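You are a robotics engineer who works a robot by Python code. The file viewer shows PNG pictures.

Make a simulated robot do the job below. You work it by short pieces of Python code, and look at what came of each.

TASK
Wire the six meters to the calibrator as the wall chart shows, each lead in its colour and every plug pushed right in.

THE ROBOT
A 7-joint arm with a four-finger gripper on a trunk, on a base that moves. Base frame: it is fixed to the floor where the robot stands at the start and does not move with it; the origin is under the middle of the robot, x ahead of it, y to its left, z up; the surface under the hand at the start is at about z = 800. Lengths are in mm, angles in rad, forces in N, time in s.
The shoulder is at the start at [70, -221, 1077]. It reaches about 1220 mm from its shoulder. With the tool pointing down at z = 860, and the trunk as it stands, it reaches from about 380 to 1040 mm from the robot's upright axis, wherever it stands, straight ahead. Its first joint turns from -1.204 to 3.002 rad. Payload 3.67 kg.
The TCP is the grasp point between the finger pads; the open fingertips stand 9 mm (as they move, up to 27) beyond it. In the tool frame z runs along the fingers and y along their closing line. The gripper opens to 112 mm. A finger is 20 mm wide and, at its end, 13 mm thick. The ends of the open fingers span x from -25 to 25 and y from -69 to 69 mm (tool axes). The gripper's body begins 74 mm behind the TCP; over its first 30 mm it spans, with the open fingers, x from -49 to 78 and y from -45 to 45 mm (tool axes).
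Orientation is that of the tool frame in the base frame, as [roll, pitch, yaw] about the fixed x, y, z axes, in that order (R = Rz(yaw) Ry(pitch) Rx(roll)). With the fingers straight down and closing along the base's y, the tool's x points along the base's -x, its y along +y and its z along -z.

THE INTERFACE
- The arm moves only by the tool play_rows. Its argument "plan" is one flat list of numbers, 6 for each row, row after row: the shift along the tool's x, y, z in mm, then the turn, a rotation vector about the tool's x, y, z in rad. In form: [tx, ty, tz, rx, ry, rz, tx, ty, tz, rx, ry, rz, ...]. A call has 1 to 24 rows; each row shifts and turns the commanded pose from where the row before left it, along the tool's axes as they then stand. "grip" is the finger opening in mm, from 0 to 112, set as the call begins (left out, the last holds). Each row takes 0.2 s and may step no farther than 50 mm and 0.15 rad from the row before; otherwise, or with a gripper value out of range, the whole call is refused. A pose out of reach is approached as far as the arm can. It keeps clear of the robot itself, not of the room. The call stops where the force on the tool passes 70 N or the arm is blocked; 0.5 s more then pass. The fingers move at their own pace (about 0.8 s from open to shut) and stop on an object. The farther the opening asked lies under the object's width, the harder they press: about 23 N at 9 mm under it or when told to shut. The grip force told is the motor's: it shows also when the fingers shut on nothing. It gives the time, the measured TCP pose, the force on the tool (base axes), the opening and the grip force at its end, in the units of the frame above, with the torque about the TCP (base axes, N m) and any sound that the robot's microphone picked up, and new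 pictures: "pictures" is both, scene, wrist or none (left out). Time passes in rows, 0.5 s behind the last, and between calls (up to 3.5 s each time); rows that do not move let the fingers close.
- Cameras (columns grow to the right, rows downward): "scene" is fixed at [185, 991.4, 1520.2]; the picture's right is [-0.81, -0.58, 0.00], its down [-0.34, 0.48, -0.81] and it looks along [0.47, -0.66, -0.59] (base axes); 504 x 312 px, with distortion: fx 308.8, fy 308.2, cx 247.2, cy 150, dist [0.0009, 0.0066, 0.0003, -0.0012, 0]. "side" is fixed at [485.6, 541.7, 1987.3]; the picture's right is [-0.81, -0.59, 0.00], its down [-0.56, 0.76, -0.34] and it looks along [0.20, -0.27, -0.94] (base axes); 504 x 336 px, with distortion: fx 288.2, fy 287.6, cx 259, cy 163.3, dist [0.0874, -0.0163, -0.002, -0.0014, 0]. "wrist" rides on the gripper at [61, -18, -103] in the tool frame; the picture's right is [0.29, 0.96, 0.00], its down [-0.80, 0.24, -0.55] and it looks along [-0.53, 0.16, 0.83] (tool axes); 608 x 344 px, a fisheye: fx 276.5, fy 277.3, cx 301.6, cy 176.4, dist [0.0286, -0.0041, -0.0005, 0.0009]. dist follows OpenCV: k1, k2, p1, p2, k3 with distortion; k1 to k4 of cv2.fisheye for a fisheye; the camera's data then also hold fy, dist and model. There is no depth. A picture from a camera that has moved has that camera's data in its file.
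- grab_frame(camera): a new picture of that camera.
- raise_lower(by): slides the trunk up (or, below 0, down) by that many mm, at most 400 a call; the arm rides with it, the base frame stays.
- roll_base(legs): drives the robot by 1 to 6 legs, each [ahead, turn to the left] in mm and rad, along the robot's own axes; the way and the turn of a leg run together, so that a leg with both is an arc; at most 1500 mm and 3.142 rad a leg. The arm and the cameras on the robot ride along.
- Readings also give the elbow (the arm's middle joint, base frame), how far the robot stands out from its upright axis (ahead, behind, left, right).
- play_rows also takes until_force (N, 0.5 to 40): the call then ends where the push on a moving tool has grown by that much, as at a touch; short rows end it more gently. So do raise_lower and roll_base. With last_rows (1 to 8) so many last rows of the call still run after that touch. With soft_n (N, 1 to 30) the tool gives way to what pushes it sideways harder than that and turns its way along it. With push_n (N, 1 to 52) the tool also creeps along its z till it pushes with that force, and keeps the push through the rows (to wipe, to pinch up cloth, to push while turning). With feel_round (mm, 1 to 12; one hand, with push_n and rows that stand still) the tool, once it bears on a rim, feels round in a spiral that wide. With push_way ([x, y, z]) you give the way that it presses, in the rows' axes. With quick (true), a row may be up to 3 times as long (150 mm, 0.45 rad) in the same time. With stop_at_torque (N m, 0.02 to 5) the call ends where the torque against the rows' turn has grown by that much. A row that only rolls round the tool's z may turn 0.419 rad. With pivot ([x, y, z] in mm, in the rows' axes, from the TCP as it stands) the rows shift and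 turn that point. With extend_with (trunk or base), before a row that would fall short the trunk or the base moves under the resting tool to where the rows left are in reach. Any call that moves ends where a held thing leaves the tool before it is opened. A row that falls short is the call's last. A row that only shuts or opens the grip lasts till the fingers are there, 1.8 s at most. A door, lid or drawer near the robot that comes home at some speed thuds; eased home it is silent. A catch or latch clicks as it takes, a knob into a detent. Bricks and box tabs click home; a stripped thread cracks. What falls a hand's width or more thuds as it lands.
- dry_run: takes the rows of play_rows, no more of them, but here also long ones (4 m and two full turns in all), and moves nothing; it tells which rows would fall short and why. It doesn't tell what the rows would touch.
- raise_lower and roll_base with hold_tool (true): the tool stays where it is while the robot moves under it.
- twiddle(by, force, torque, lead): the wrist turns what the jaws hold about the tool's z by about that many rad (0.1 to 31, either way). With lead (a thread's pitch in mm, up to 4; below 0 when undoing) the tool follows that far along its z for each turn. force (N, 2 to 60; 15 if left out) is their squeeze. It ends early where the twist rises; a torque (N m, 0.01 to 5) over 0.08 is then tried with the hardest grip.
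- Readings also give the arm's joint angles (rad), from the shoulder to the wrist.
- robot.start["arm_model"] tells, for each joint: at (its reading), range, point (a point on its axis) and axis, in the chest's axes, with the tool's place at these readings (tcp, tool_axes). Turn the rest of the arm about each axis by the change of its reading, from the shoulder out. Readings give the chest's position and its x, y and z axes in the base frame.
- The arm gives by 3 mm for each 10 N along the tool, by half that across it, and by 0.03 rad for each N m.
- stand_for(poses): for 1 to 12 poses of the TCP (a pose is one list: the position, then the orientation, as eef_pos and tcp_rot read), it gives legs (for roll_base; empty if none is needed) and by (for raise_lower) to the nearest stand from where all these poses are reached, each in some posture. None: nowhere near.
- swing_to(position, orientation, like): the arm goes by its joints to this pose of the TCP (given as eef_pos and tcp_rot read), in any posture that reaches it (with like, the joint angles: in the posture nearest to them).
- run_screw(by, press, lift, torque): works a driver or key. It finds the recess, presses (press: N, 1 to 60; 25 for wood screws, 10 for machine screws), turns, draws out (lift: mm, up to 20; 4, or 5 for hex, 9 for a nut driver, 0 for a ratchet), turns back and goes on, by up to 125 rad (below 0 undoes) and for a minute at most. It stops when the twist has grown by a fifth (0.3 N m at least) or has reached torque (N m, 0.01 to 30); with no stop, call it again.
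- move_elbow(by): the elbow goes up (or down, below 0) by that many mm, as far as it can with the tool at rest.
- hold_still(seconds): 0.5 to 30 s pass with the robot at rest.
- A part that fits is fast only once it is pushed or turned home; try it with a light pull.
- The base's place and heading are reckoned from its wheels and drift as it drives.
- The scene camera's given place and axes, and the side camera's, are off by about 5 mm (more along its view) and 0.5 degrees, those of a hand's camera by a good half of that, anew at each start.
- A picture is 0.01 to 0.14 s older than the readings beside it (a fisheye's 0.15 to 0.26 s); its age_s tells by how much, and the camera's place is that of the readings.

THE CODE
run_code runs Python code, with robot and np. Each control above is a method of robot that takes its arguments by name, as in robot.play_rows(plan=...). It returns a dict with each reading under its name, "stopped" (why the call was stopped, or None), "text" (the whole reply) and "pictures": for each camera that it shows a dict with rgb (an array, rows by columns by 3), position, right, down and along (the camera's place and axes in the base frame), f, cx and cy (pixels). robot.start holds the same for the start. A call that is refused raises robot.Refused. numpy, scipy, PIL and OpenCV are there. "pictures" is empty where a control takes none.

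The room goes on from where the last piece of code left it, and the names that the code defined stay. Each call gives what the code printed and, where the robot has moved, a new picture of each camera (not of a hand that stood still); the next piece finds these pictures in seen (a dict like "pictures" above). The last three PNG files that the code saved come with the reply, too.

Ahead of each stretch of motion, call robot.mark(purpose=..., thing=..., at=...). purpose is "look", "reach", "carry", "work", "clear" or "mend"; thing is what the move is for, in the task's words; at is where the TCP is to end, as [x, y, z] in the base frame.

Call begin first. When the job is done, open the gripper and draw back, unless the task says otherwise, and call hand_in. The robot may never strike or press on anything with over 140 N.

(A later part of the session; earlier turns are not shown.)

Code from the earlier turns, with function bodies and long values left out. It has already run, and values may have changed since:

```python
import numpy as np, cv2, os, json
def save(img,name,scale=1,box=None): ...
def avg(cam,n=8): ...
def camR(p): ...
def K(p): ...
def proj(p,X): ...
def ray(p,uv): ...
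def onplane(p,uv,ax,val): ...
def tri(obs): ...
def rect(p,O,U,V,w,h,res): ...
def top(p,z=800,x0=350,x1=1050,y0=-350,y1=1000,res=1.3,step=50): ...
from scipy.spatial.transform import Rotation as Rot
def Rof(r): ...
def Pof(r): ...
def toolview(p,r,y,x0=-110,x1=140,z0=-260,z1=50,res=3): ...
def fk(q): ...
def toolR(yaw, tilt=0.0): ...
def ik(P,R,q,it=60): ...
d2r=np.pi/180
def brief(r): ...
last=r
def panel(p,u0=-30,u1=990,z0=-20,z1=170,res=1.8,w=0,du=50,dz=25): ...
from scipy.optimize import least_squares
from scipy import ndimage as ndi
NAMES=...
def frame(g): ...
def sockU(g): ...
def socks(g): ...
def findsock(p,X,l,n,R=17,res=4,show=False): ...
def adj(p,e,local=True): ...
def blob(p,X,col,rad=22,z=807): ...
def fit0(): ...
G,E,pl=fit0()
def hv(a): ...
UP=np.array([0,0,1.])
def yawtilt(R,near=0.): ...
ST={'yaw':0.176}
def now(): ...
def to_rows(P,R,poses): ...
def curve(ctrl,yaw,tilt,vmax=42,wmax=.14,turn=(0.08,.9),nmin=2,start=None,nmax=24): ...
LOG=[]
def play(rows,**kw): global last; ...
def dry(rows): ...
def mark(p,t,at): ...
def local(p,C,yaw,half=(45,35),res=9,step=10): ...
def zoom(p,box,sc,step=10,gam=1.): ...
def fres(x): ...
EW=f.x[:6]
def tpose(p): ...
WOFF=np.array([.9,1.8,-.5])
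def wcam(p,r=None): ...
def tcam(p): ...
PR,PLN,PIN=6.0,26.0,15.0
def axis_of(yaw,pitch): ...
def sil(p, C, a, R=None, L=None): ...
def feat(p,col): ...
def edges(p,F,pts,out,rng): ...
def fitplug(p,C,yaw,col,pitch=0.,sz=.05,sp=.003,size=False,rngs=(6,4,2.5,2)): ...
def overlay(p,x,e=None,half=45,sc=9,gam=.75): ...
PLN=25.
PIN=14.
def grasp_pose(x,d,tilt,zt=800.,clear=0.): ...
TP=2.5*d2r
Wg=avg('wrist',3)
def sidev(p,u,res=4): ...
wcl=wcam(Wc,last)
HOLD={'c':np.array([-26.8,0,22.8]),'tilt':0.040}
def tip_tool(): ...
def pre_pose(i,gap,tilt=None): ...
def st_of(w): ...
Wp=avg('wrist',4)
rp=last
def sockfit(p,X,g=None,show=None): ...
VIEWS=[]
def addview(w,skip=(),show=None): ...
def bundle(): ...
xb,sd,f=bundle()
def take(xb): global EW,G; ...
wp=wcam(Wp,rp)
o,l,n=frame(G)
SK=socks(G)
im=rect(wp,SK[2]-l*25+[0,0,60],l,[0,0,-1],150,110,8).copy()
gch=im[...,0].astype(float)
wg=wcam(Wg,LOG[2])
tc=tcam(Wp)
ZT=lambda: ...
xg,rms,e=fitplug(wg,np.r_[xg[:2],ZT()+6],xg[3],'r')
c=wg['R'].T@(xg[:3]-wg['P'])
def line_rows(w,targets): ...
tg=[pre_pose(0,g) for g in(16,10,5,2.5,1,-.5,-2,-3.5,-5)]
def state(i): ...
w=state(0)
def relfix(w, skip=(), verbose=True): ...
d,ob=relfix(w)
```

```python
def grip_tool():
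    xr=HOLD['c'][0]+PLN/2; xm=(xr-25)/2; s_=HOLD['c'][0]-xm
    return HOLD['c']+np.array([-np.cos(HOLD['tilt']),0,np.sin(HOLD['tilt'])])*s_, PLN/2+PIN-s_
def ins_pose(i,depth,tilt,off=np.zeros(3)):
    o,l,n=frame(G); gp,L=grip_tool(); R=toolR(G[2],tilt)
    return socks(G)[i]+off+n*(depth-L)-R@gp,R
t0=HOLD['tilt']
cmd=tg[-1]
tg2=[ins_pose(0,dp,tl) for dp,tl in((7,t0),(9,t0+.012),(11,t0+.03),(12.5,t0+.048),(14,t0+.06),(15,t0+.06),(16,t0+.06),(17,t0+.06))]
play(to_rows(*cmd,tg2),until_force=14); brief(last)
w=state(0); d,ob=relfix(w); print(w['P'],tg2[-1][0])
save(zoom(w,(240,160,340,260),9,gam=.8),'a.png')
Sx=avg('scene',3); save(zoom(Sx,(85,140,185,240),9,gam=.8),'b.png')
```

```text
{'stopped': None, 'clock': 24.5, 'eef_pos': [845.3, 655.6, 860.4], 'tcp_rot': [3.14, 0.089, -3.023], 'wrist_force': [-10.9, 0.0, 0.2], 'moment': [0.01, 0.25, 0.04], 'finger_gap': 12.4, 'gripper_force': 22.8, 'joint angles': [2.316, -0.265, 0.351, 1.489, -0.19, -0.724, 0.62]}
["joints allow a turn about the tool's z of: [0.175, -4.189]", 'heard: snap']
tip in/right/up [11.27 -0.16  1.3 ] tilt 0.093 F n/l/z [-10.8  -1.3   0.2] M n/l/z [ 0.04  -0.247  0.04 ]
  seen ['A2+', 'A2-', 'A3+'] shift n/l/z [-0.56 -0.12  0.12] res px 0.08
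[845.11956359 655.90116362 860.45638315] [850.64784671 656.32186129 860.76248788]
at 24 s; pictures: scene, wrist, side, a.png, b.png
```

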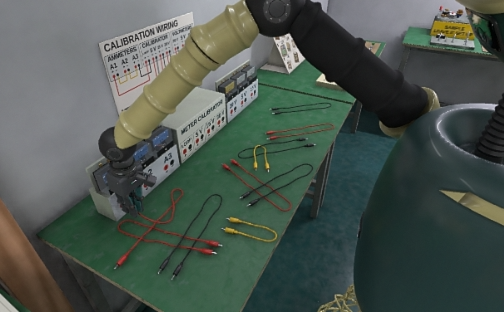

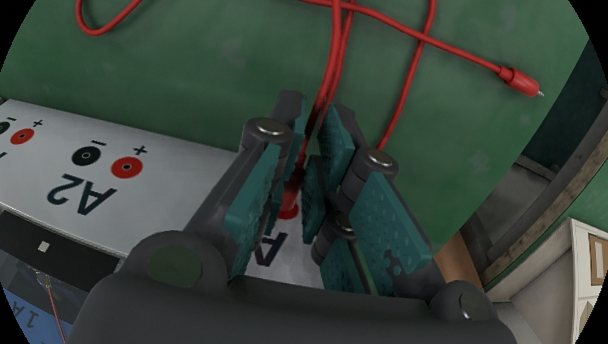

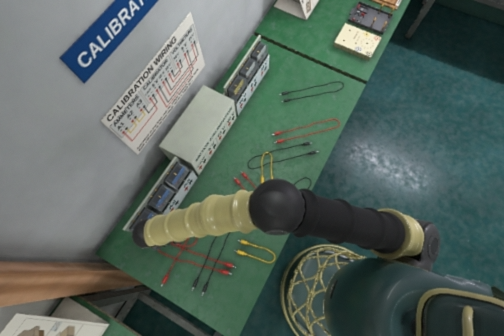

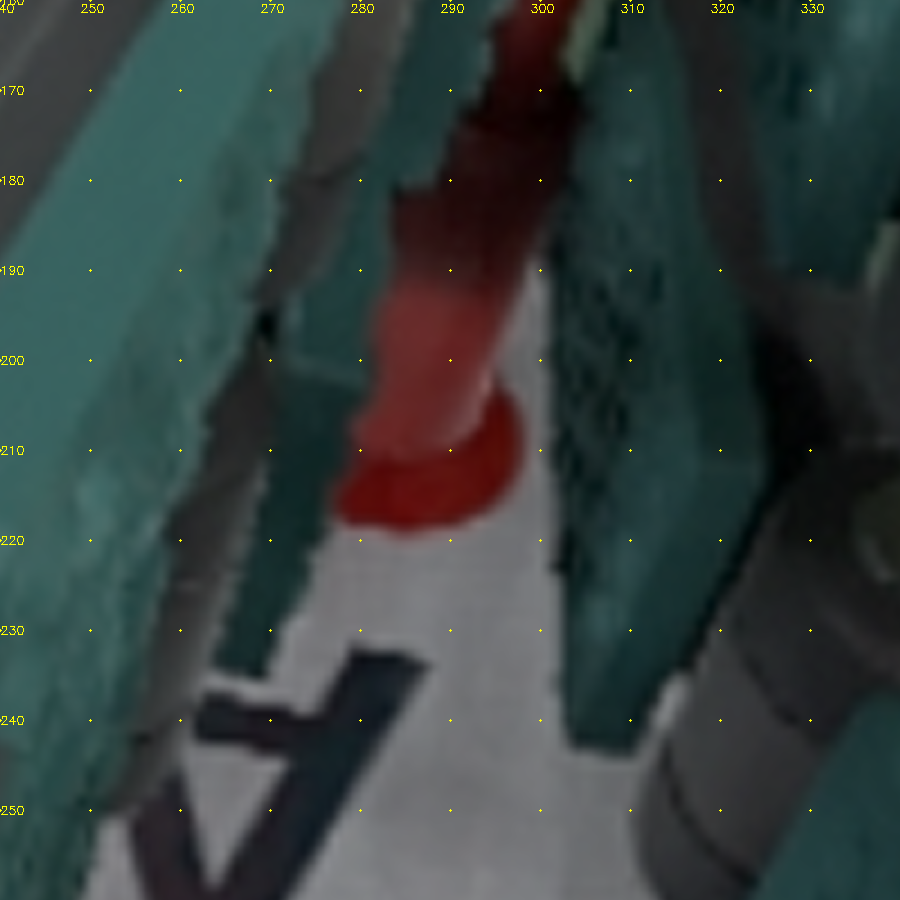

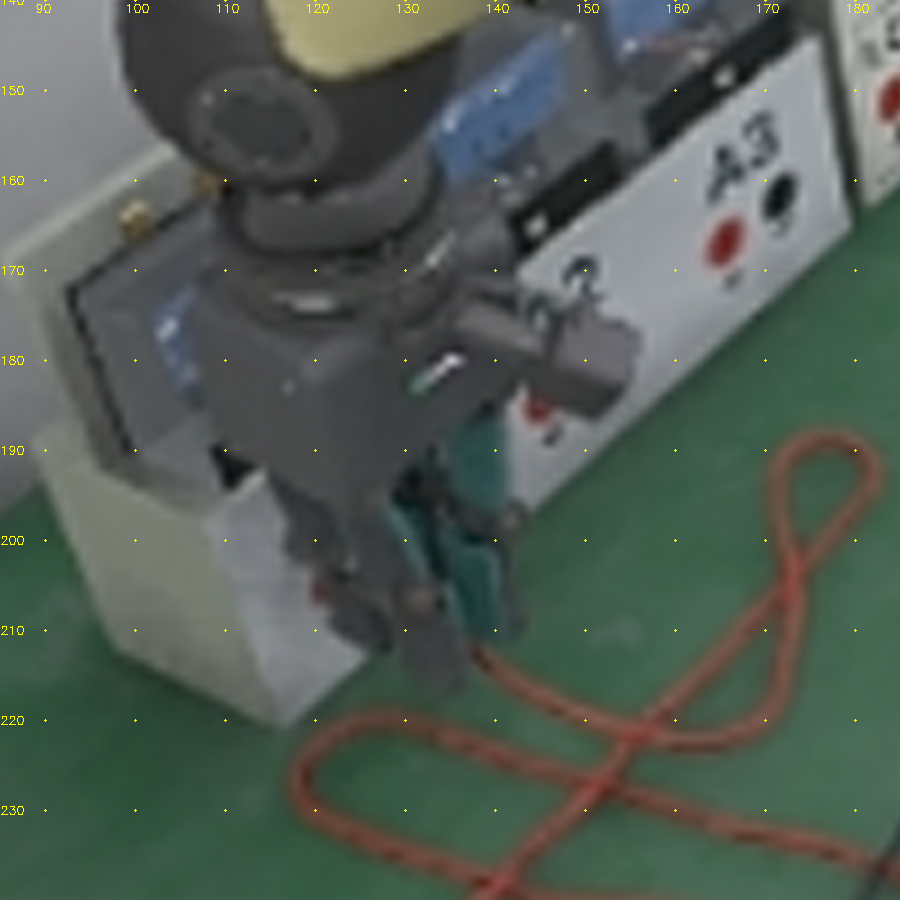

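```python
cmd=tg2[-1]
tg3=[ins_pose(0,dp,t0+.064) for dp in(18,19,20,21)]
play(to_rows(*cmd,tg3),until_force=10); brief(last)
w=state(0); d,ob=relfix(w); print(w['P'],tg3[-1][0])
save(zoom(w,(240,160,340,260),9,gam=.8),'a.png')
```

```text
{'stopped': None, 'clock': 25.6, 'eef_pos': [847.8, 656.8, 860.5], 'tcp_rot': [3.141, 0.088, -3.024], 'wrist_force': [-17.7, -2.1, 1.1], 'moment': [-0.02, 0.37, 0.08], 'finger_gap': 12.4, 'gripper_force': 22.9, 'joint angles': [2.309, -0.265, 0.349, 1.478, -0.188, -0.733, 0.618]}
["joints allow a turn about the tool's z of: [0.175, -4.189]"]
tip in/right/up [13.36 -0.59  0.92] tilt 0.089 F n/l/z [-17.8  -0.1   1.1] M n/l/z [ 0.025 -0.37   0.08 ]
  seen ['A2+', 'A2-', 'A3+'] shift n/l/z [-0.49  0.36  0.52] res px 0.16
[847.20095005 656.64132269 860.27293925] [854.5398539  656.79678757 860.67665212]
at 26 s; pictures: scene, wrist, side, a.png
```

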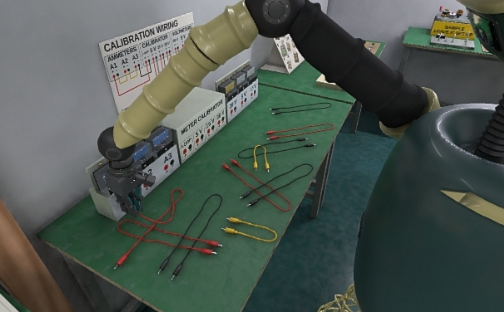

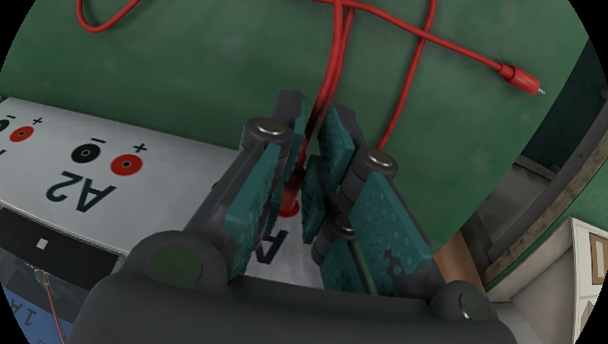

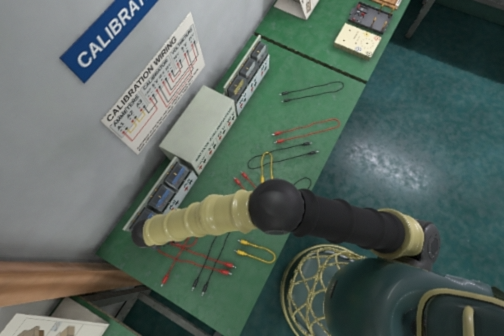

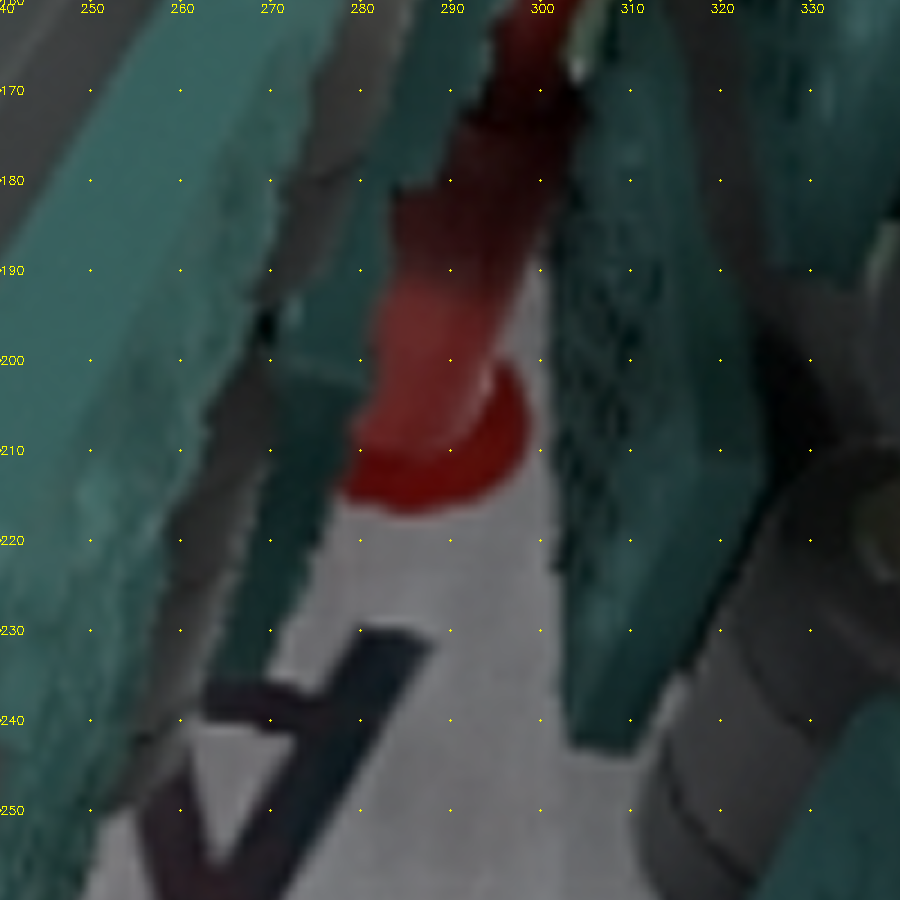

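```python
cmd=tg3[-1]
tg4=[ins_pose(0,dp,t0+.068) for dp in(22,23,24)]
play(to_rows(*cmd,tg4),until_force=9); brief(last)
w=state(0); d,ob=relfix(w); print(w['P'],tg4[-1][0])
save(zoom(w,(240,160,340,260),9,gam=.8),'a.png')
```

```text
{'stopped': None, 'clock': 26.5, 'eef_pos': [848.8, 656.0, 859.8], 'tcp_rot': [3.141, 0.096, -3.021], 'wrist_force': [-18.4, -3.8, 1.2], 'moment': [-0.06, 0.35, -0.04], 'finger_gap': 12.4, 'gripper_force': 22.8, 'joint angles': [2.309, -0.269, 0.346, 1.478, -0.192, -0.726, 0.62]}
["joints allow a turn about the tool's z of: [0.175, -4.189]"]
tip in/right/up [15.47 -0.13  0.47] tilt 0.097 F n/l/z [-18.7   1.5   1.2] M n/l/z [-0.017 -0.355 -0.04 ]
  seen ['A2+', 'A2-', 'A3+'] shift n/l/z [-0.4  -0.05  0.69] res px 0.27
[849.21330384 656.34538621 859.3906429 ] [857.43956558 657.15062795 860.59050055]
at 26 s; pictures: scene, wrist, side, a.png
```

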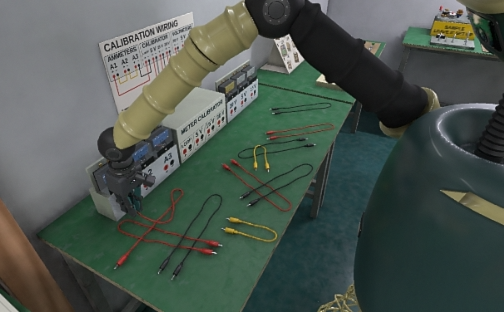

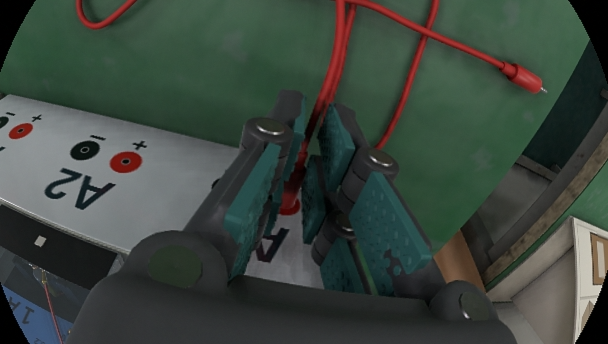

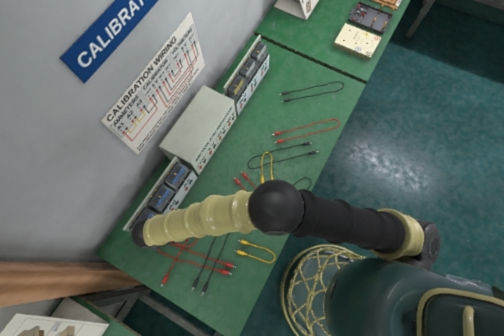

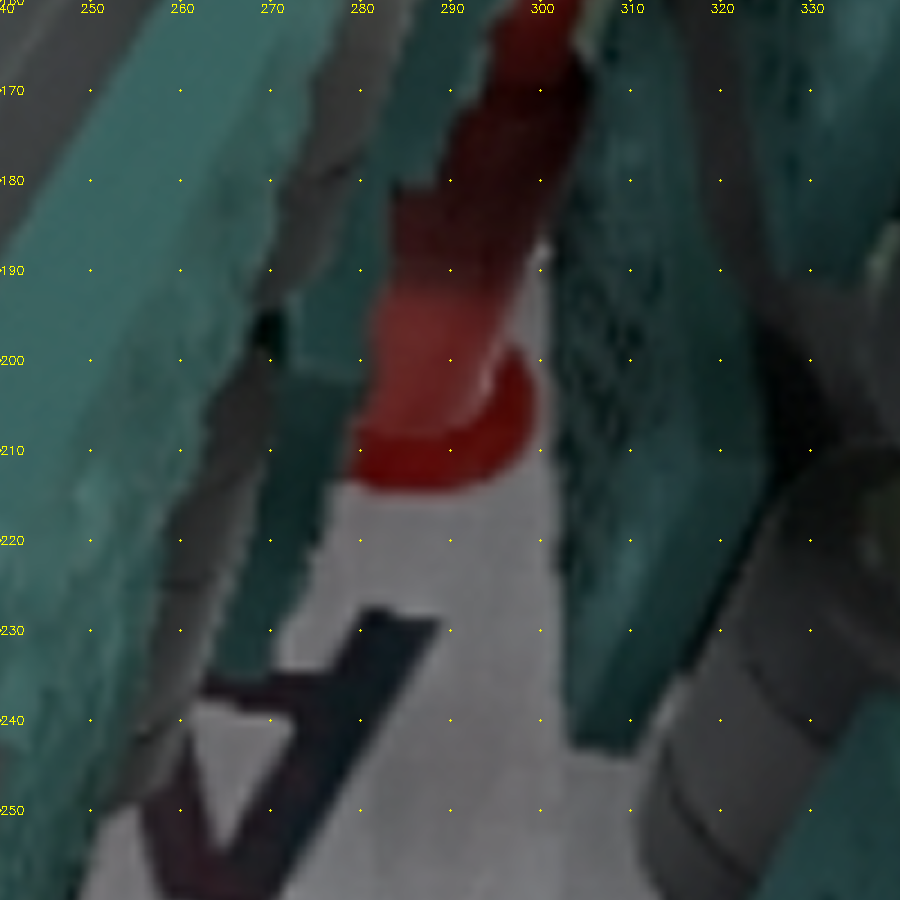

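```python
def homeview(w,i,d=None,sc=12,half=22):
    o,l,n=frame(G); X=socks(G)[i]-(d if d is not None else 0)
    c=np.round(proj(w,X)).astype(int); box=(c[0]-half,c[1]-half,c[0]+half,c[1]+half); im=zoom(w,box,sc,gam=.6)
    th=np.linspace(0,2*np.pi,40)[:,None]
    for rad,col in((10,(0,255,255)),(5.95,(0,255,0))):
        for u in proj(w,X+rad*(np.cos(th)*l+np.sin(th)*UP)): cv2.circle(im,tuple(np.round((u-box[:2])*sc).astype(int).tolist()),1,col,-1)
    return im
im1=homeview(w,0,d)
cmd=tg4[-1]
tg5=[ins_pose(0,dp,t0+.06) for dp in(21,18,15.5,14,13)]
play(to_rows(*cmd,tg5)); brief(last)
w=state(0); d,ob=relfix(w); print(w['P'],tg5[-1][0])
save(np.hstack([im1,homeview(w,0,d)]),'a.png')
```

```text
{'stopped': None, 'clock': 27.8, 'eef_pos': [848.6, 656.1, 860.3], 'tcp_rot': [3.14, 0.112, -3.026], 'wrist_force': [9.4, 2.5, -0.1], 'moment': [0.0, -0.16, 0.05], 'finger_gap': 12.4, 'gripper_force': 22.9, 'joint angles': [2.321, -0.274, 0.342, 1.494, -0.19, -0.705, 0.63]}
["joints allow a turn about the tool's z of: [0.175, -4.189]"]
tip in/right/up [14.93 -0.09  2.65] tilt 0.113 F n/l/z [ 9.6 -1.3 -0.1] M n/l/z [-0.019  0.159  0.05 ]
  seen ['A2+', 'A2-', 'A3+'] shift n/l/z [ 2.04 -0.22  0.15] res px 0.19
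[848.37948525 656.53388915 860.72256645] [846.67729892 655.83735101 860.76248788]
at 28 s; pictures: scene, wrist, side, a.png
```

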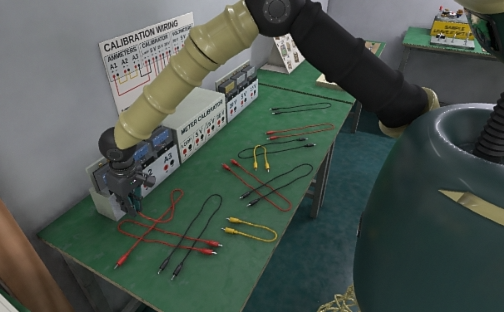

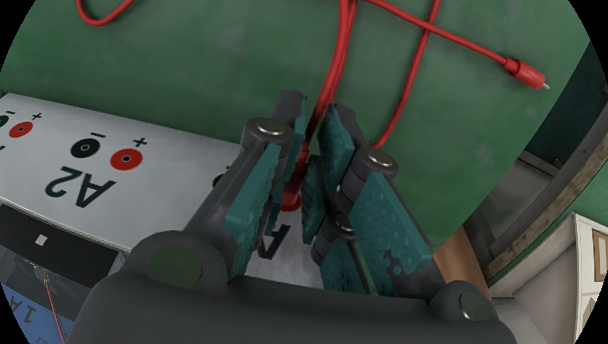

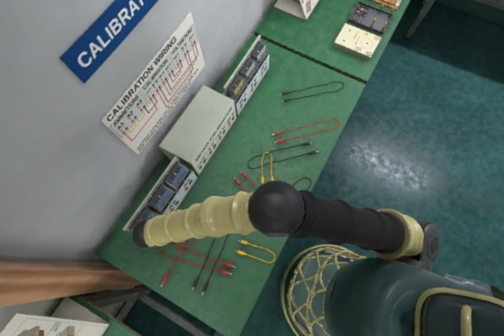

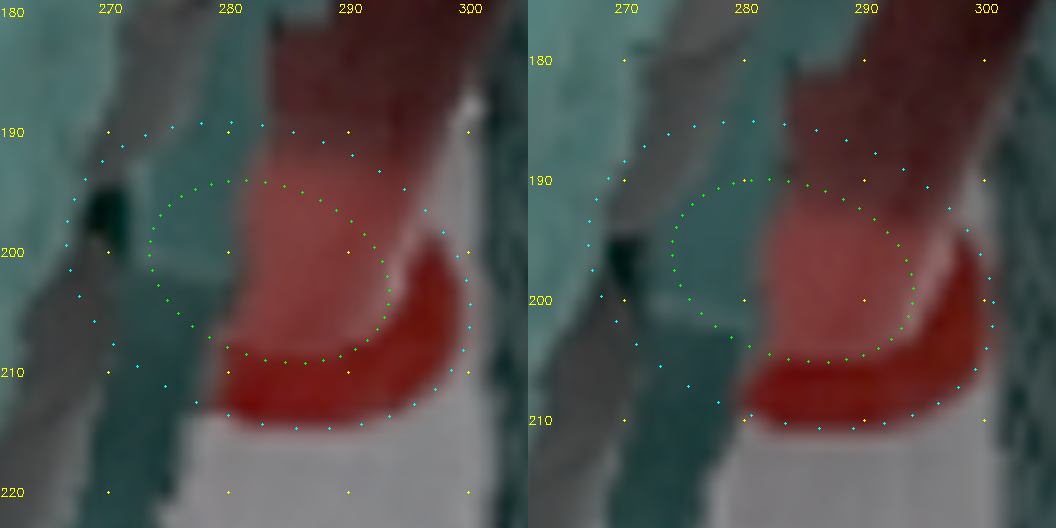

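```python
def fixedcam(c,n=3): return adj(avg(c,n),E[c])
xb2,rms,e=fitplug(w,[757,773,ZT()+6],97*d2r,'r'); print(np.round(xb2,2),rms)
D_=14.; GAP=22
def hover_pose(x,h=50,side=3):
    Pg,Rg=grasp_pose(x,D_,TP,ZT()); return Pg+UP*h-Rg[:,1]*side,Pg
def reach(x,name,yaw=None,via=(),release=True,h=50,vmax=38,gap=None,turn=(.15,.9),up=45):
    global wh
    yaw=x[3] if yaw is None else yaw
    Hh,Pg=hover_pose(x,h); w0=wcam(avg('wrist',1),last); o,l,n=frame(G); P0=w0['P']
    ctrl=[P0+UP*up*.6-n*6,P0+UP*(up+15)-n*35]+list(via)+[Hh+UP*35,Hh]
    rows,ps=curve(ctrl,yaw,TP,vmax=vmax,start=st_of(w0),turn=turn)
    t=dry(rows)
    if 'every row' not in t: print(t); return False
    k=2 if len(rows)+1>24 else 0
    if k:
        mark('clear',LASTNAME[0],ps[k+1][0]); play([[0]*6]+list(rows[:len(rows)-24 if len(rows)-24>4 else 4]),grip=gap or GAP)
        rows=rows[len(rows)-24 if len(rows)-24>4 else 4:]; mark('reach',name,Pg); play(rows)
    else:
        mark('reach',name,Pg); play([[0]*6]+list(rows),grip=gap or GAP)
    brief(last); wh=wcam(avg('wrist',3),last); return True
LASTNAME=['red lead, plug in A1 +']
reach(xb2,'red lead, second plug',vmax=28)
x,rms,e=fitplug(wh,xb2[:3],xb2[3],'r'); print(np.round(x,2),rms,x[3]/d2r)
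save(overlay(wh,x,e,half=50),'a.png'); Sx=fixedcam('scene'); save(zoom(Sx,(85,150,205,280),8,gam=.8),'b.png')
```

```text
[755.66 771.16 806.94   1.77  -0.     5.96  24.99] 0.18220609231524137
{'stopped': None, 'clock': 32.9, 'eef_pos': [761.1, 743.0, 879.7], 'tcp_rot': [3.13, 0.044, -1.371], 'wrist_force': [0.0, -0.3, -0.9], 'moment': [0.02, 0.02, 0.01], 'finger_gap': 22.2, 'gripper_force': 0.0, 'joint angles': [2.18, -0.094, 0.785, 1.48, -0.679, -0.941, -0.579]}
["joints allow a turn about the tool's z of: [1.571, -2.618]"]
[755.2  770.78 806.94   1.77  -0.     4.01  25.  ] 0.46637933515775587 101.41416413797688
at 33 s; pictures: scene, wrist, side, a.png, b.png
```

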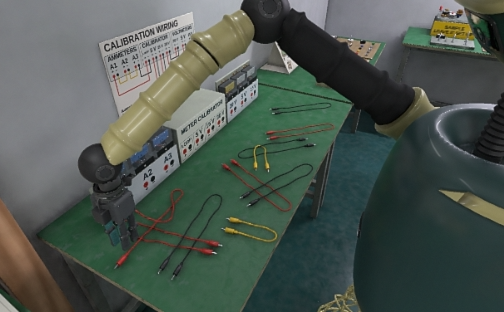

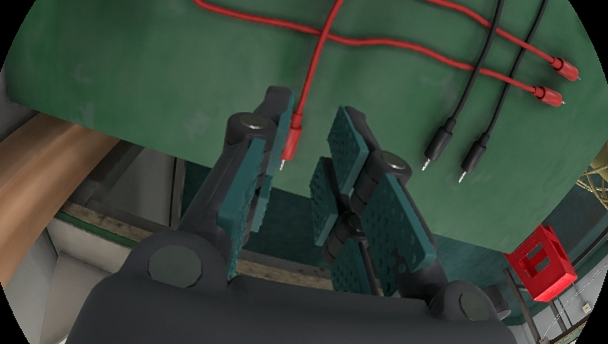

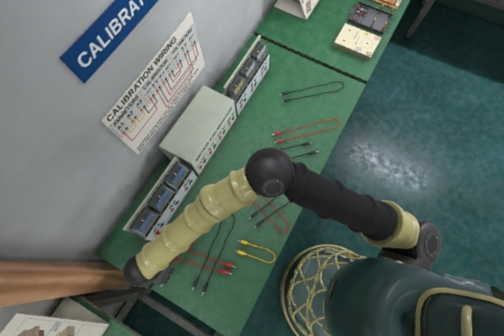

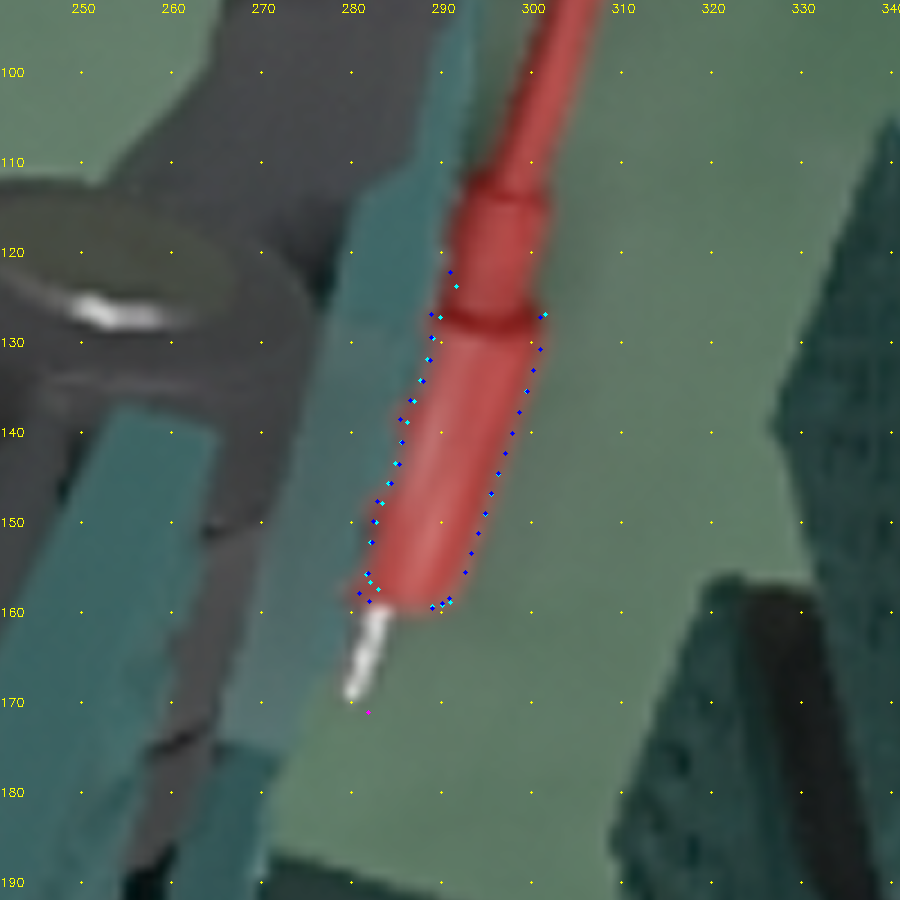

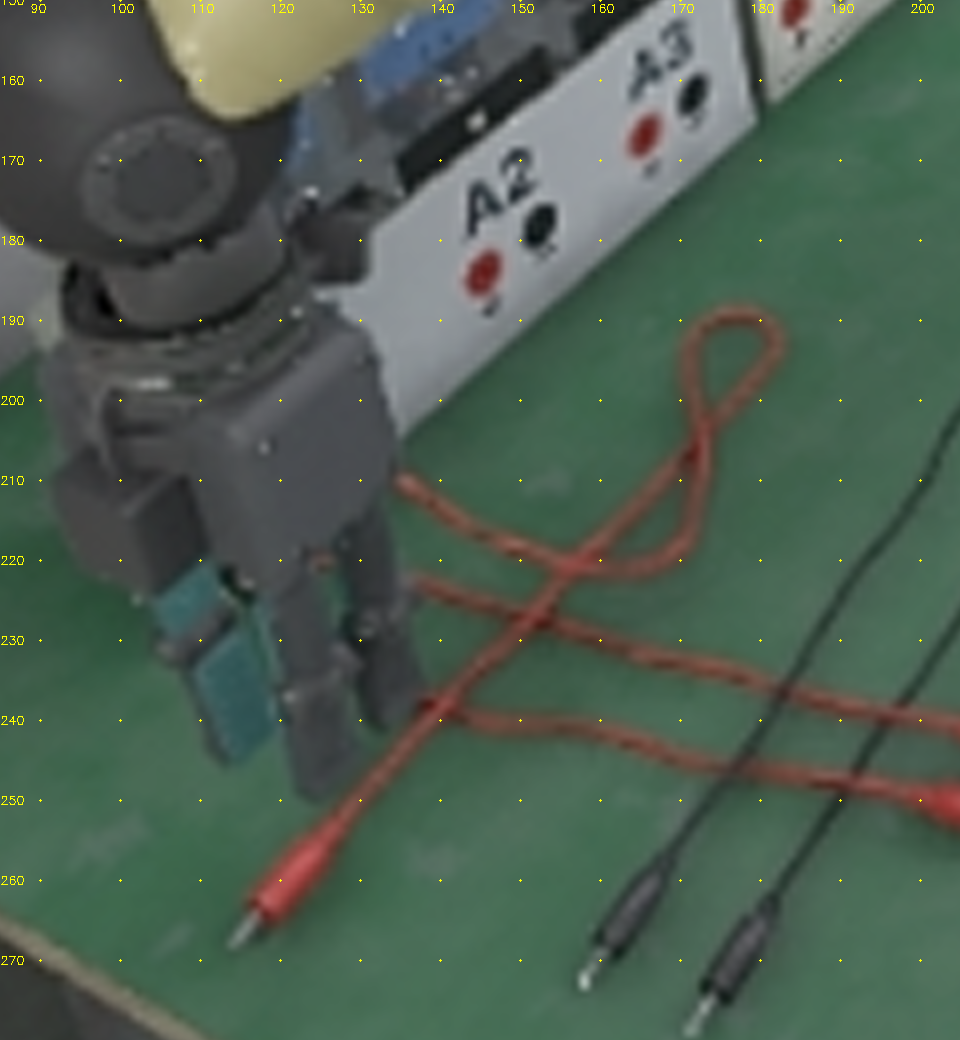

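```python
def fitplug(p,C,yaw,col,pitch=0.,sz=.05,sp=.003,size=False,rngs=(6,4,2.5,2),drop=None):
    F=feat(p,col); x0=np.r_[C,yaw,pitch,PR,PLN]; x=x0.copy(); im=p['rgb'].astype(float)
    for rng in rngs:
        pts,out=sil(p,x[:3],axis_of(x[3],x[4]),x[5],x[6]); e,nn,st=edges(p,F,pts,out,rng)
        q=e+nn*2.5; cl=np.stack([ndi.map_coordinates(im[...,k],[q[:,1],q[:,0]],order=1,mode='nearest') for k in range(3)],1)
        green=(cl[:,1]-cl[:,2])>.07*cl[:,1]
        w=np.clip(st/np.median(st),0,1)*green
        if drop is not None: w[drop]=0
        def res(y):
            q,_=sil(p,y[:3],axis_of(y[3],y[4]),y[5],y[6])
            return np.r_[((proj(p,q)-e)*nn).sum(1)*w/.4,(y[2]-x0[2])/sz,(y[4]-x0[4])/sp,(y[5]-PR)/(3 if size else .03),(y[6]-PLN)/(5 if size else .05),(y[:2]-x0[:2])/15]
        f=least_squares(res,x,loss='cauchy',x_scale=[1,1,1,.05,.05,1,1]); x=f.x
    k=w>.3
    return x,(round(float(np.sqrt(np.mean(f.fun[:len(e)][k]**2))*.4),2),int(k.sum())),e[k]
x,rms,e=fitplug(wh,xb2[:3],xb2[3],'r'); print(np.round(x,2),rms,x[3]/d2r)
save(overlay(wh,x,e,half=50),'a.png')
CMD=[wh['P'],wh['R']]
def play(rows,**kw):
    global last
    rows=np.array(rows,float).reshape(-1,6)
    for ch in np.array_split(rows,int(np.ceil(len(rows)/24))):
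        last=robot.play_rows(plan=[float(v) for v in ch.ravel()],**kw)
        ST['yaw']=yawtilt(Rof(last),ST['yaw']+(-ch[:,5].sum()))[0]; LOG.append({k:v for k,v in last.items() if k!='pictures'})
        for r_ in ch: CMD[0]=CMD[0]+CMD[1]@r_[:3]; CMD[1]=CMD[1]@Rot.from_rotvec(r_[3:]).as_matrix()
        if last['stopped']:
            CMD[0],CMD[1]=Pof(last),Rof(last); print('STOPPED',last['stopped']); break
    return last
def look(n=3): return wcam(avg('wrist',n),last)
def sync(w,k=1.):
    dP=w['P']-CMD[0]; dR=Rot.from_matrix(w['R']@CMD[1].T).as_rotvec()
    print('  track err',np.round(dP,2),np.round(dR,4))
    CMD[0]=CMD[0]+k*dP; CMD[1]=Rot.from_rotvec(dR*k).as_matrix()@CMD[1]
def stc(): return (CMD[0],CMD[1],*yawtilt(CMD[1],ST['yaw']))
def short(r=None):
    r=r or last
    ex=[l for l in r['text'].split('\n') if l.startswith('heard') or 'short' in l or 'left the' in l]
    print('t',r['clock'],'P',r['eef_pos'],'F',r['wrist_force'],'M',r['moment'],'gap',r['finger_gap'],r['gripper_force'],'q',np.round(r['joint angles'],2).tolist(),ex)
def near(a,b): return b+(a-b+np.pi)%(2*np.pi)-np.pi
def descend(x,col,d=None,dz=0.):
    global wg,xg
    Pg,Rg=grasp_pose(x,d or D_,TP,ZT()); Pg=Pg+UP*dz
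    rows,ps=curve([Pg+UP*22,Pg],near(x[3],ST['yaw']),TP,vmax=14,start=stc(),turn=(0,.65))
    play(rows); short(); wg=look()
    xg,rms,e=fitplug(wg,x[:3],x[3],col,pitch=x[4],rngs=(4,2.5,2),drop=slice(12,24) if False else None)
    c=wg['R'].T@(xg[:3]-wg['P']); print('  plug in tool',np.round(c,2),rms,'dyaw',round(near(xg[3]-yawtilt(wg['R'])[0],0),3),'z',round(wg['P'][2],2),'aim',round(Pg[2],2))
    return c,e
c,e=descend(x,'r')
save(overlay(wg,xg,e,half=50),'b.png')
```

```text
[757.29 770.59 806.94   1.77  -0.     6.    25.  ] (0.29, 16) 101.28843427568557
t 34.4 P [762.2, 743.4, 828.9] F [0.4, -0.2, -0.2] M [0.02, -0.01, 0.04] gap 22.2 0.0 q [2.13, -0.12, 0.75, 1.48, -0.72, -0.88, -0.56] []
  plug in tool [-26.18  -0.91  23.58] (0.21, 32) dyaw -0.006 z 829.43 aim 829.0
at 34 s; pictures: scene, wrist, side, a.png, b.png
```

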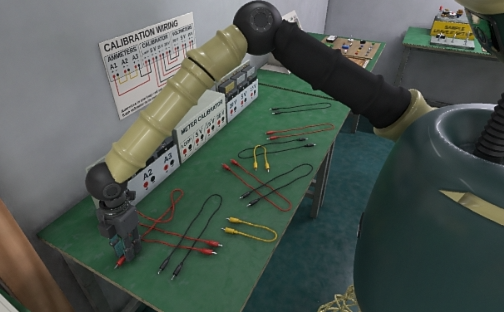

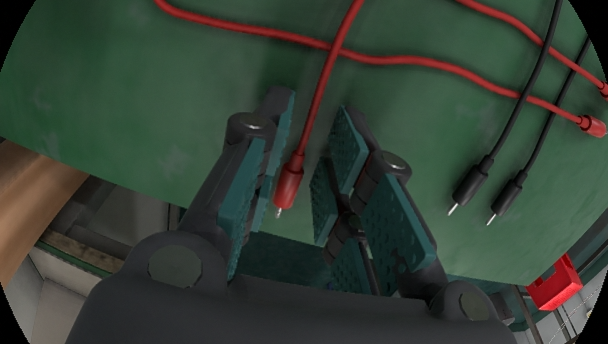

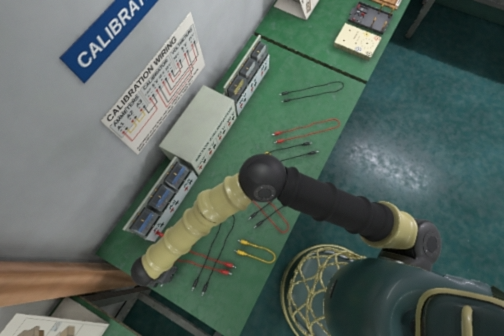

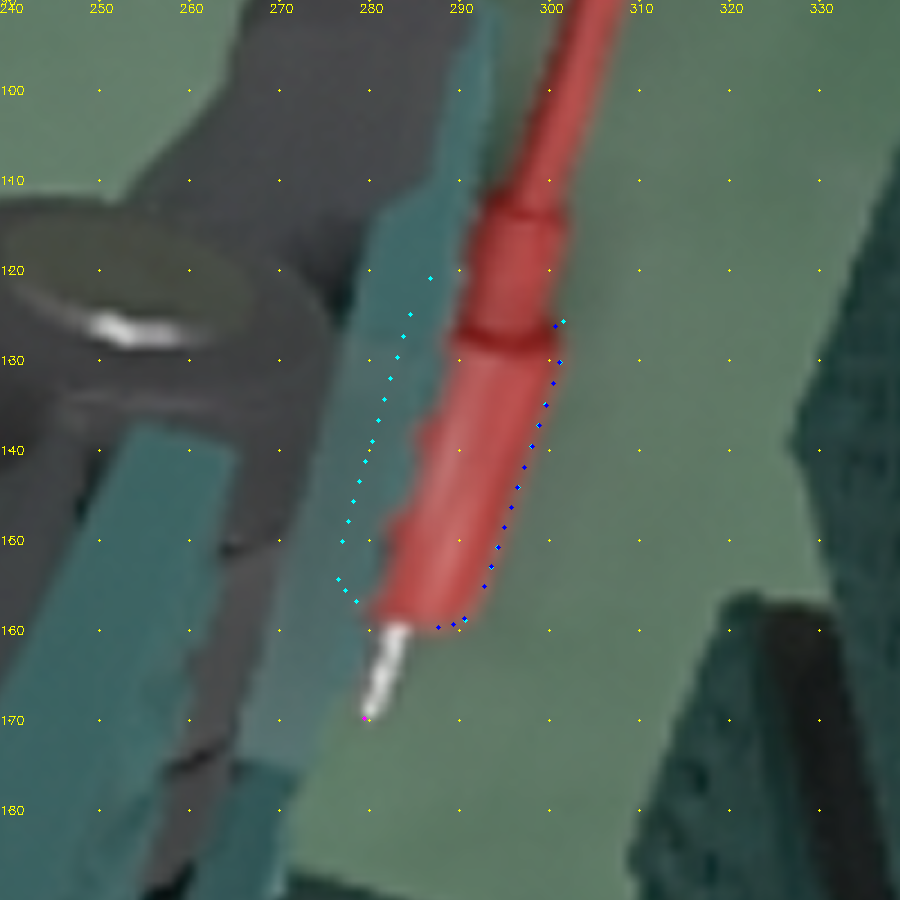

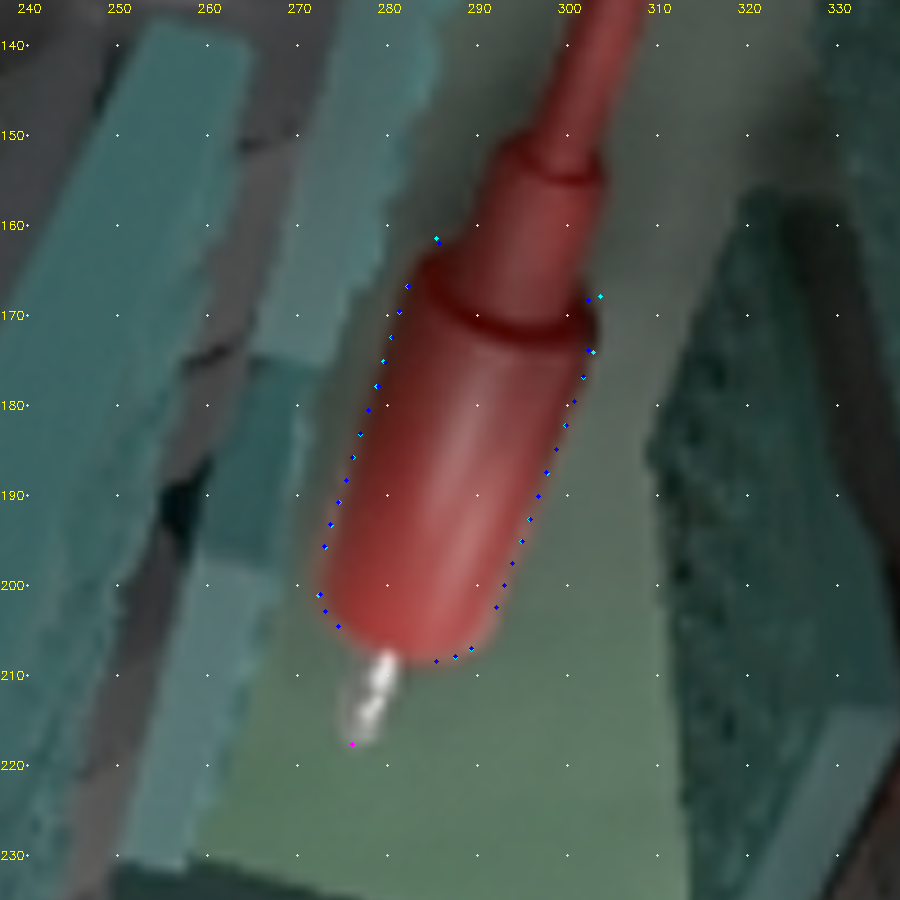

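```python
TIP=25.9
def inhand(w,col,bgpanel):
    tc=tcam(w); im=w['rgb'].astype(float)
    F=feat(w,col) if (col!='k' or not bgpanel) else -im.mean(2)
    x=np.array([HOLD['c'][0],0.,0.])
    def mod(y):
        t=HOLD['tilt']; a=np.array([-np.cos(t)*np.cos(y[2]),np.sin(y[2]),np.sin(t)]); C=np.array([y[0],y[1],HOLD['c'][2]-(y[0]-HOLD['c'][0])*np.tan(t)])
        pts,out=sil(tc,C,a); k=(pts[:,1]>C[1]+1.5)&(pts[:,0]<-29); return pts,out,k,C,a
    for rng in(4,2.5,2):
        pts,out,k,C,a=mod(x); e,nn,st=edges(tc,F,pts[k],out[k],rng)
        f=least_squares(lambda y:np.r_[((proj(tc,mod(y)[0][k])-e)*nn).sum(1)/.35,y[1]/.3,y[2]/.015,(y[0]-HOLD['c'][0])/4],x,loss='cauchy',x_scale=[1,1,.05]); x=f.x
    pts,out,k2,C,a=mod(x)
    return C,a,e
def close(c,col):
    global wcl
    dz=np.clip(c[2]-22.1,0,3) if last['wrist_force'][2]<1.8 else 0
    play([[0,0,dz,0,0,0],[0]*6] if dz>.4 else [[0]*6],grip=0); short(); wcl=look()
    c2=wcl['R'].T@(xg[:3]-wcl['P']); HOLD['c']=np.array([c2[0],0,c2[2]+.2]); HOLD['tilt']=yawtilt(wcl['R'])[1]-xg[4]; HOLD['col']=col
    C,a,e=inhand(wcl,col,False); print('  held',np.round(HOLD['c'],2),round(HOLD['tilt'],3),'by picture',np.round(C,2),np.round(a,3))
    return 11<last['finger_gap']<13.5
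def carry(i,name,via=(),vmax=36,up=45,gap=18,turn=(.08,.92),endup=35):
    global wp
    o,l,n=frame(G); Pp,Rp=pre_pose(i,gap); P0=CMD[0]
    rows,ps=curve([P0+UP*up]+list(via)+[Pp-n*40+UP*endup,Pp-n*18,Pp],G[2],HOLD['tilt'],vmax=vmax,start=stc(),turn=turn)
    t=dry(rows)
    if 'every row' not in t: print(t); return False
    mark('carry',name,Pp); play(rows); short(); wp=look(); return True
def align(i):
    global dfix,Ch,ah
    dfix,ob=relfix(wp); VIEWS.append(({k:v for k,v in wp.items() if k!='rgb'},ob))
    Ch,ah,e=inhand(wp,HOLD['col'],True); print('  in hand',np.round(Ch,2),np.round(ah,3),'was',np.round(HOLD['c'],2))
    im=zoom(wp,(245,175,325,265),9,gam=.8); tc=tcam(wp)
    def dot(uv,col):
        for u in np.atleast_2d(uv): cv2.circle(im,tuple(np.round((u-[245,175])*9).astype(int).tolist()),2,col,-1)
    dot(proj(tc,sil(tc,Ch,ah)[0]),(0,255,255)); dot(e,(0,0,255)); dot(proj(tc,Ch+ah*(PLN/2+PIN)),(255,0,255)); dot(proj(wp,socks(G)[i]-dfix),(0,255,0))
    return im
mark('reach','red lead, second plug',CMD[0]-UP*1.5)
if close(c,'r'):
    o,l,n=frame(G)
    if carry(6,'red lead, plug to LOOP +',via=[[745,690,930],[770,500,930]]):
        save(align(6),'a.png'); sync(wp,0)
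```

```text
t 35.0 P [762.9, 743.9, 829.1] F [-0.5, -0.6, 0.6] M [0.01, 0.01, 0.03] gap 12.5 22.6 q [2.13, -0.12, 0.75, 1.48, -0.72, -0.88, -0.56] []
  held [-26.28   0.    23.03] 0.039 by picture [-27.74  -0.37  23.09] [-0.999 -0.003  0.039]
t 38.9 P [853.0, 353.6, 865.6] F [0.3, 0.1, -0.2] M [-0.01, 0.01, -0.01] gap 12.5 22.8 q [2.42, 0.14, 0.18, 1.79, -0.39, -0.64, 0.41] []
  seen ['A2+', 'A2-', 'L+', 'C5+', 'C5-', 'C15+', 'C15-'] shift n/l/z [ 0.13  0.1  -0.09] res px 0.64
  in hand [-27.52  -0.44  23.08] [-0.999 -0.006  0.039] was [-26.28   0.    23.03]
  track err [-0.45  0.25  1.92] [-0.0042  0.0016 -0.001 ]
at 39 s; pictures: scene, wrist, side, a.png
```

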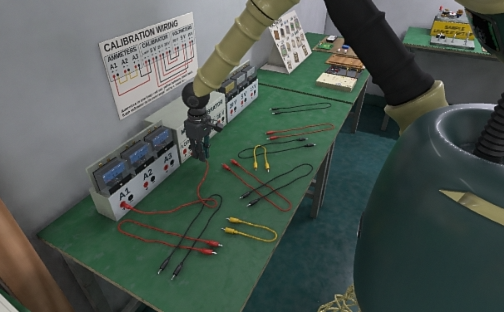

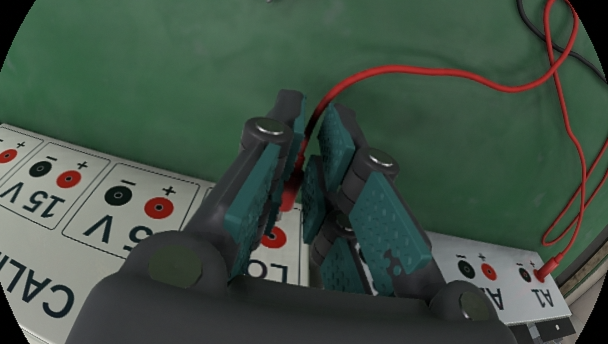

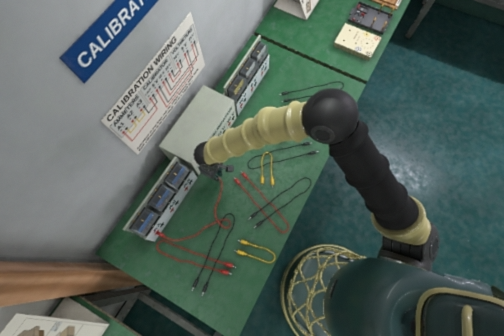

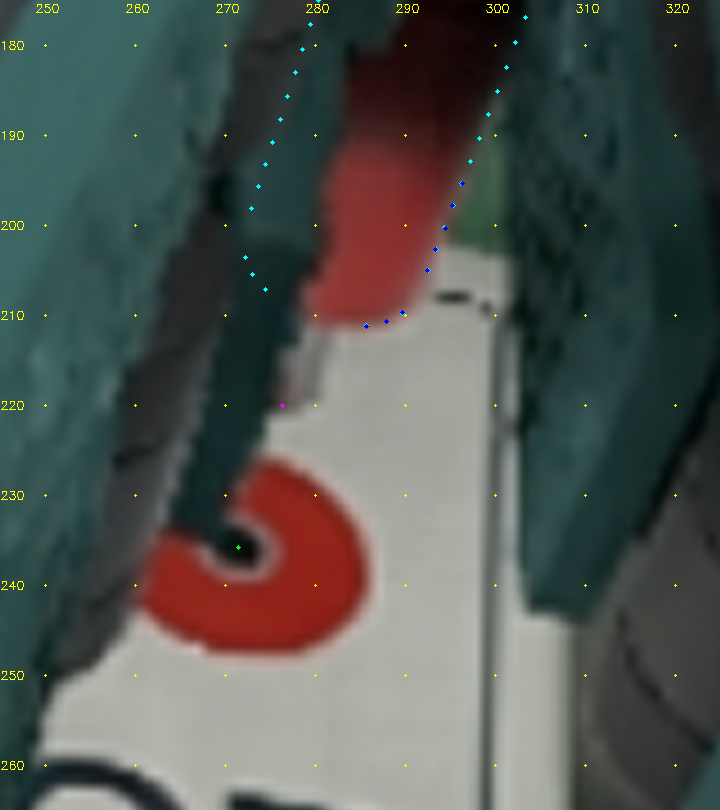

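```python
def frontgap(w,i,col,d):
    # how far the plug's shoulder stands from the panel (mm), from its front outline and the socket's disc
    o,l,n=frame(G); X=socks(G)[i]-d; im=w['rgb'].astype(float)
    th=np.linspace(1.45,2.25,7)[:,None]; e_=np.cos(th)*l+np.sin(th)*UP
    t=np.arange(2.5,13,.1); prof=[]
    for e1 in e_:
        uv=proj(w,X+t[:,None]*e1); prof.append([ndi.map_coordinates(im[...,k],[uv[:,1],uv[:,0]],order=1) for k in range(3)])
    pr=np.mean(prof,0); gr=np.linalg.norm(ndi.gaussian_filter1d(pr,2,axis=1,order=1),axis=0)
    a=(t>8)&(t<12); ro=t[a][gr[a].argmax()]; b=(t>2.8)&(t<ro-2.2); ri=t[b][gr[b].argmax()]
    v=X-w['position']; sl=-v[2]/(v@n)
    return round(((ro-ri)-4.05)/sl,2),round(ro,1),round(ri,1),round(gr[b].max()*10)
def enter(i,name,dl=0.,dz=0.):
    global OFF
    o,l,n=frame(G); HOLD['c']=np.array([Ch[0],0,Ch[2]])
    meas=wp['P']+dfix*[1,1,0]; err=meas-CMD[0]; err[2]=.5*(wp['P'][2]-CMD[0][2])+.5*HOLD['zoff']
    err+=n*(-(dfix[2]-(CMD[0][2]+err[2]-wp['P'][2]))*-1.0)
    CMD[0]=CMD[0]+err; CMD[1]=wp['R']
    OFF=l*(dl+(Ch[1]+ah[1]*26+.45))+UP*dz
    tg=[ins_pose(i,dp,HOLD['tilt'],OFF) for dp in(-14,-8,-3.5,-1,.8,2.4,4)]
    mark('work',name,ins_pose(i,13.4,.1)[0]); play(to_rows(CMD[0],CMD[1],tg),until_force=8); short()
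    w=look(2); d,ob=relfix(w,skip=(i,)); t=w['P']+d+w['R']@tip_tool()-socks(G)[i]; F=np.array(last['wrist_force'])
    print('  tip in/right/up',np.round([t@n,t@l,t[2]],2),'F',np.round([F@n,F@l,F[2]],1))
    return (not last['stopped']) and -F@n<7.5,w,d
def push(i,deep=19.7,pull=11.8):
    global wi,di
    o,l,n=frame(G); t0=HOLD['tilt']; fx=HOLD['c'][0]-PLN/2
    T=(49+fx+(3 if 6<=i<=13 else 1))/107+.012; T=max(T,t0); k=lambda a:t0+(T-t0)*a
    tg=[ins_pose(i,dp,k(a),OFF) for dp,a in((6.5,0),(9,.15),(12,.45),(15,.78),(17.5,1),(deep,1),(deep,1),(16,1),(13.2,.95),(pull,.95))]
    play(to_rows(CMD[0],CMD[1],tg)); short()
    wi=look(3); di,ob=relfix(wi,skip=(i,)); t=wi['P']+di+wi['R']@tip_tool()-socks(G)[i]; F=np.array(last['wrist_force']); M=np.array(last['moment'])
    print('  T',round(T,3),'tip in/right/up',np.round([t@n,t@l,t[2]],2),'F',np.round([F@n,F@l,F[2]],1),'Ml',round(M@l,3),'shoulder gap',frontgap(wi,i,HOLD['col'],di))
    return homeview(wi,i,di)
HOLD['zoff']=wcl['P'][2]-827.5
print('zoff',HOLD['zoff'],'first plug gap',frontgap(w,0,'r',d))
ok,w1,d1=enter(6,'red lead, plug into LOOP +'); ims=[homeview(w1,6,d1)]
if ok: ims.append(push(6))
save(np.hstack(ims),'a.png')
```

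```text
zoff 1.2211649104331173 first plug gap (np.float64(0.73), np.float64(10.6), np.float64(5.8), 22)
t 40.8 P [872.8, 355.2, 862.8] F [-2.6, -0.4, 0.8] M [0.02, 0.04, 0.01] gap 12.5 22.9 q [2.4, 0.15, 0.18, 1.75, -0.38, -0.66, 0.39] []
  seen ['A2+', 'A2-', 'C5+', 'C5-', 'C15+', 'C15-'] shift n/l/z [-0.8   0.06  0.13] res px 0.48
  tip in/right/up [1.24 0.03 0.02] F [-2.6  0.1  0.8]
t 43.0 P [881.2, 357.3, 861.9] F [4.9, 2.3, -1.5] M [0.07, -0.04, 0.14] gap 12.5 22.9 q [2.41, 0.12, 0.16, 1.77, -0.4, -0.56, 0.41] ['heard: snap']
  seen ['A2+', 'A2-', 'A3+', 'C5+', 'C5-', 'C15+', 'C15-'] shift n/l/z [ 0.3  -0.33  0.16] res px 1.36
  T 0.124 tip in/right/up [13.18 -0.03  2.57] F [ 5.1 -1.7 -1.5] Ml 0.048 shoulder gap (np.float64(1.09), np.float64(10.7), np.float64(5.6), 18)
at 43 s; pictures: scene, wrist, side, a.png
```

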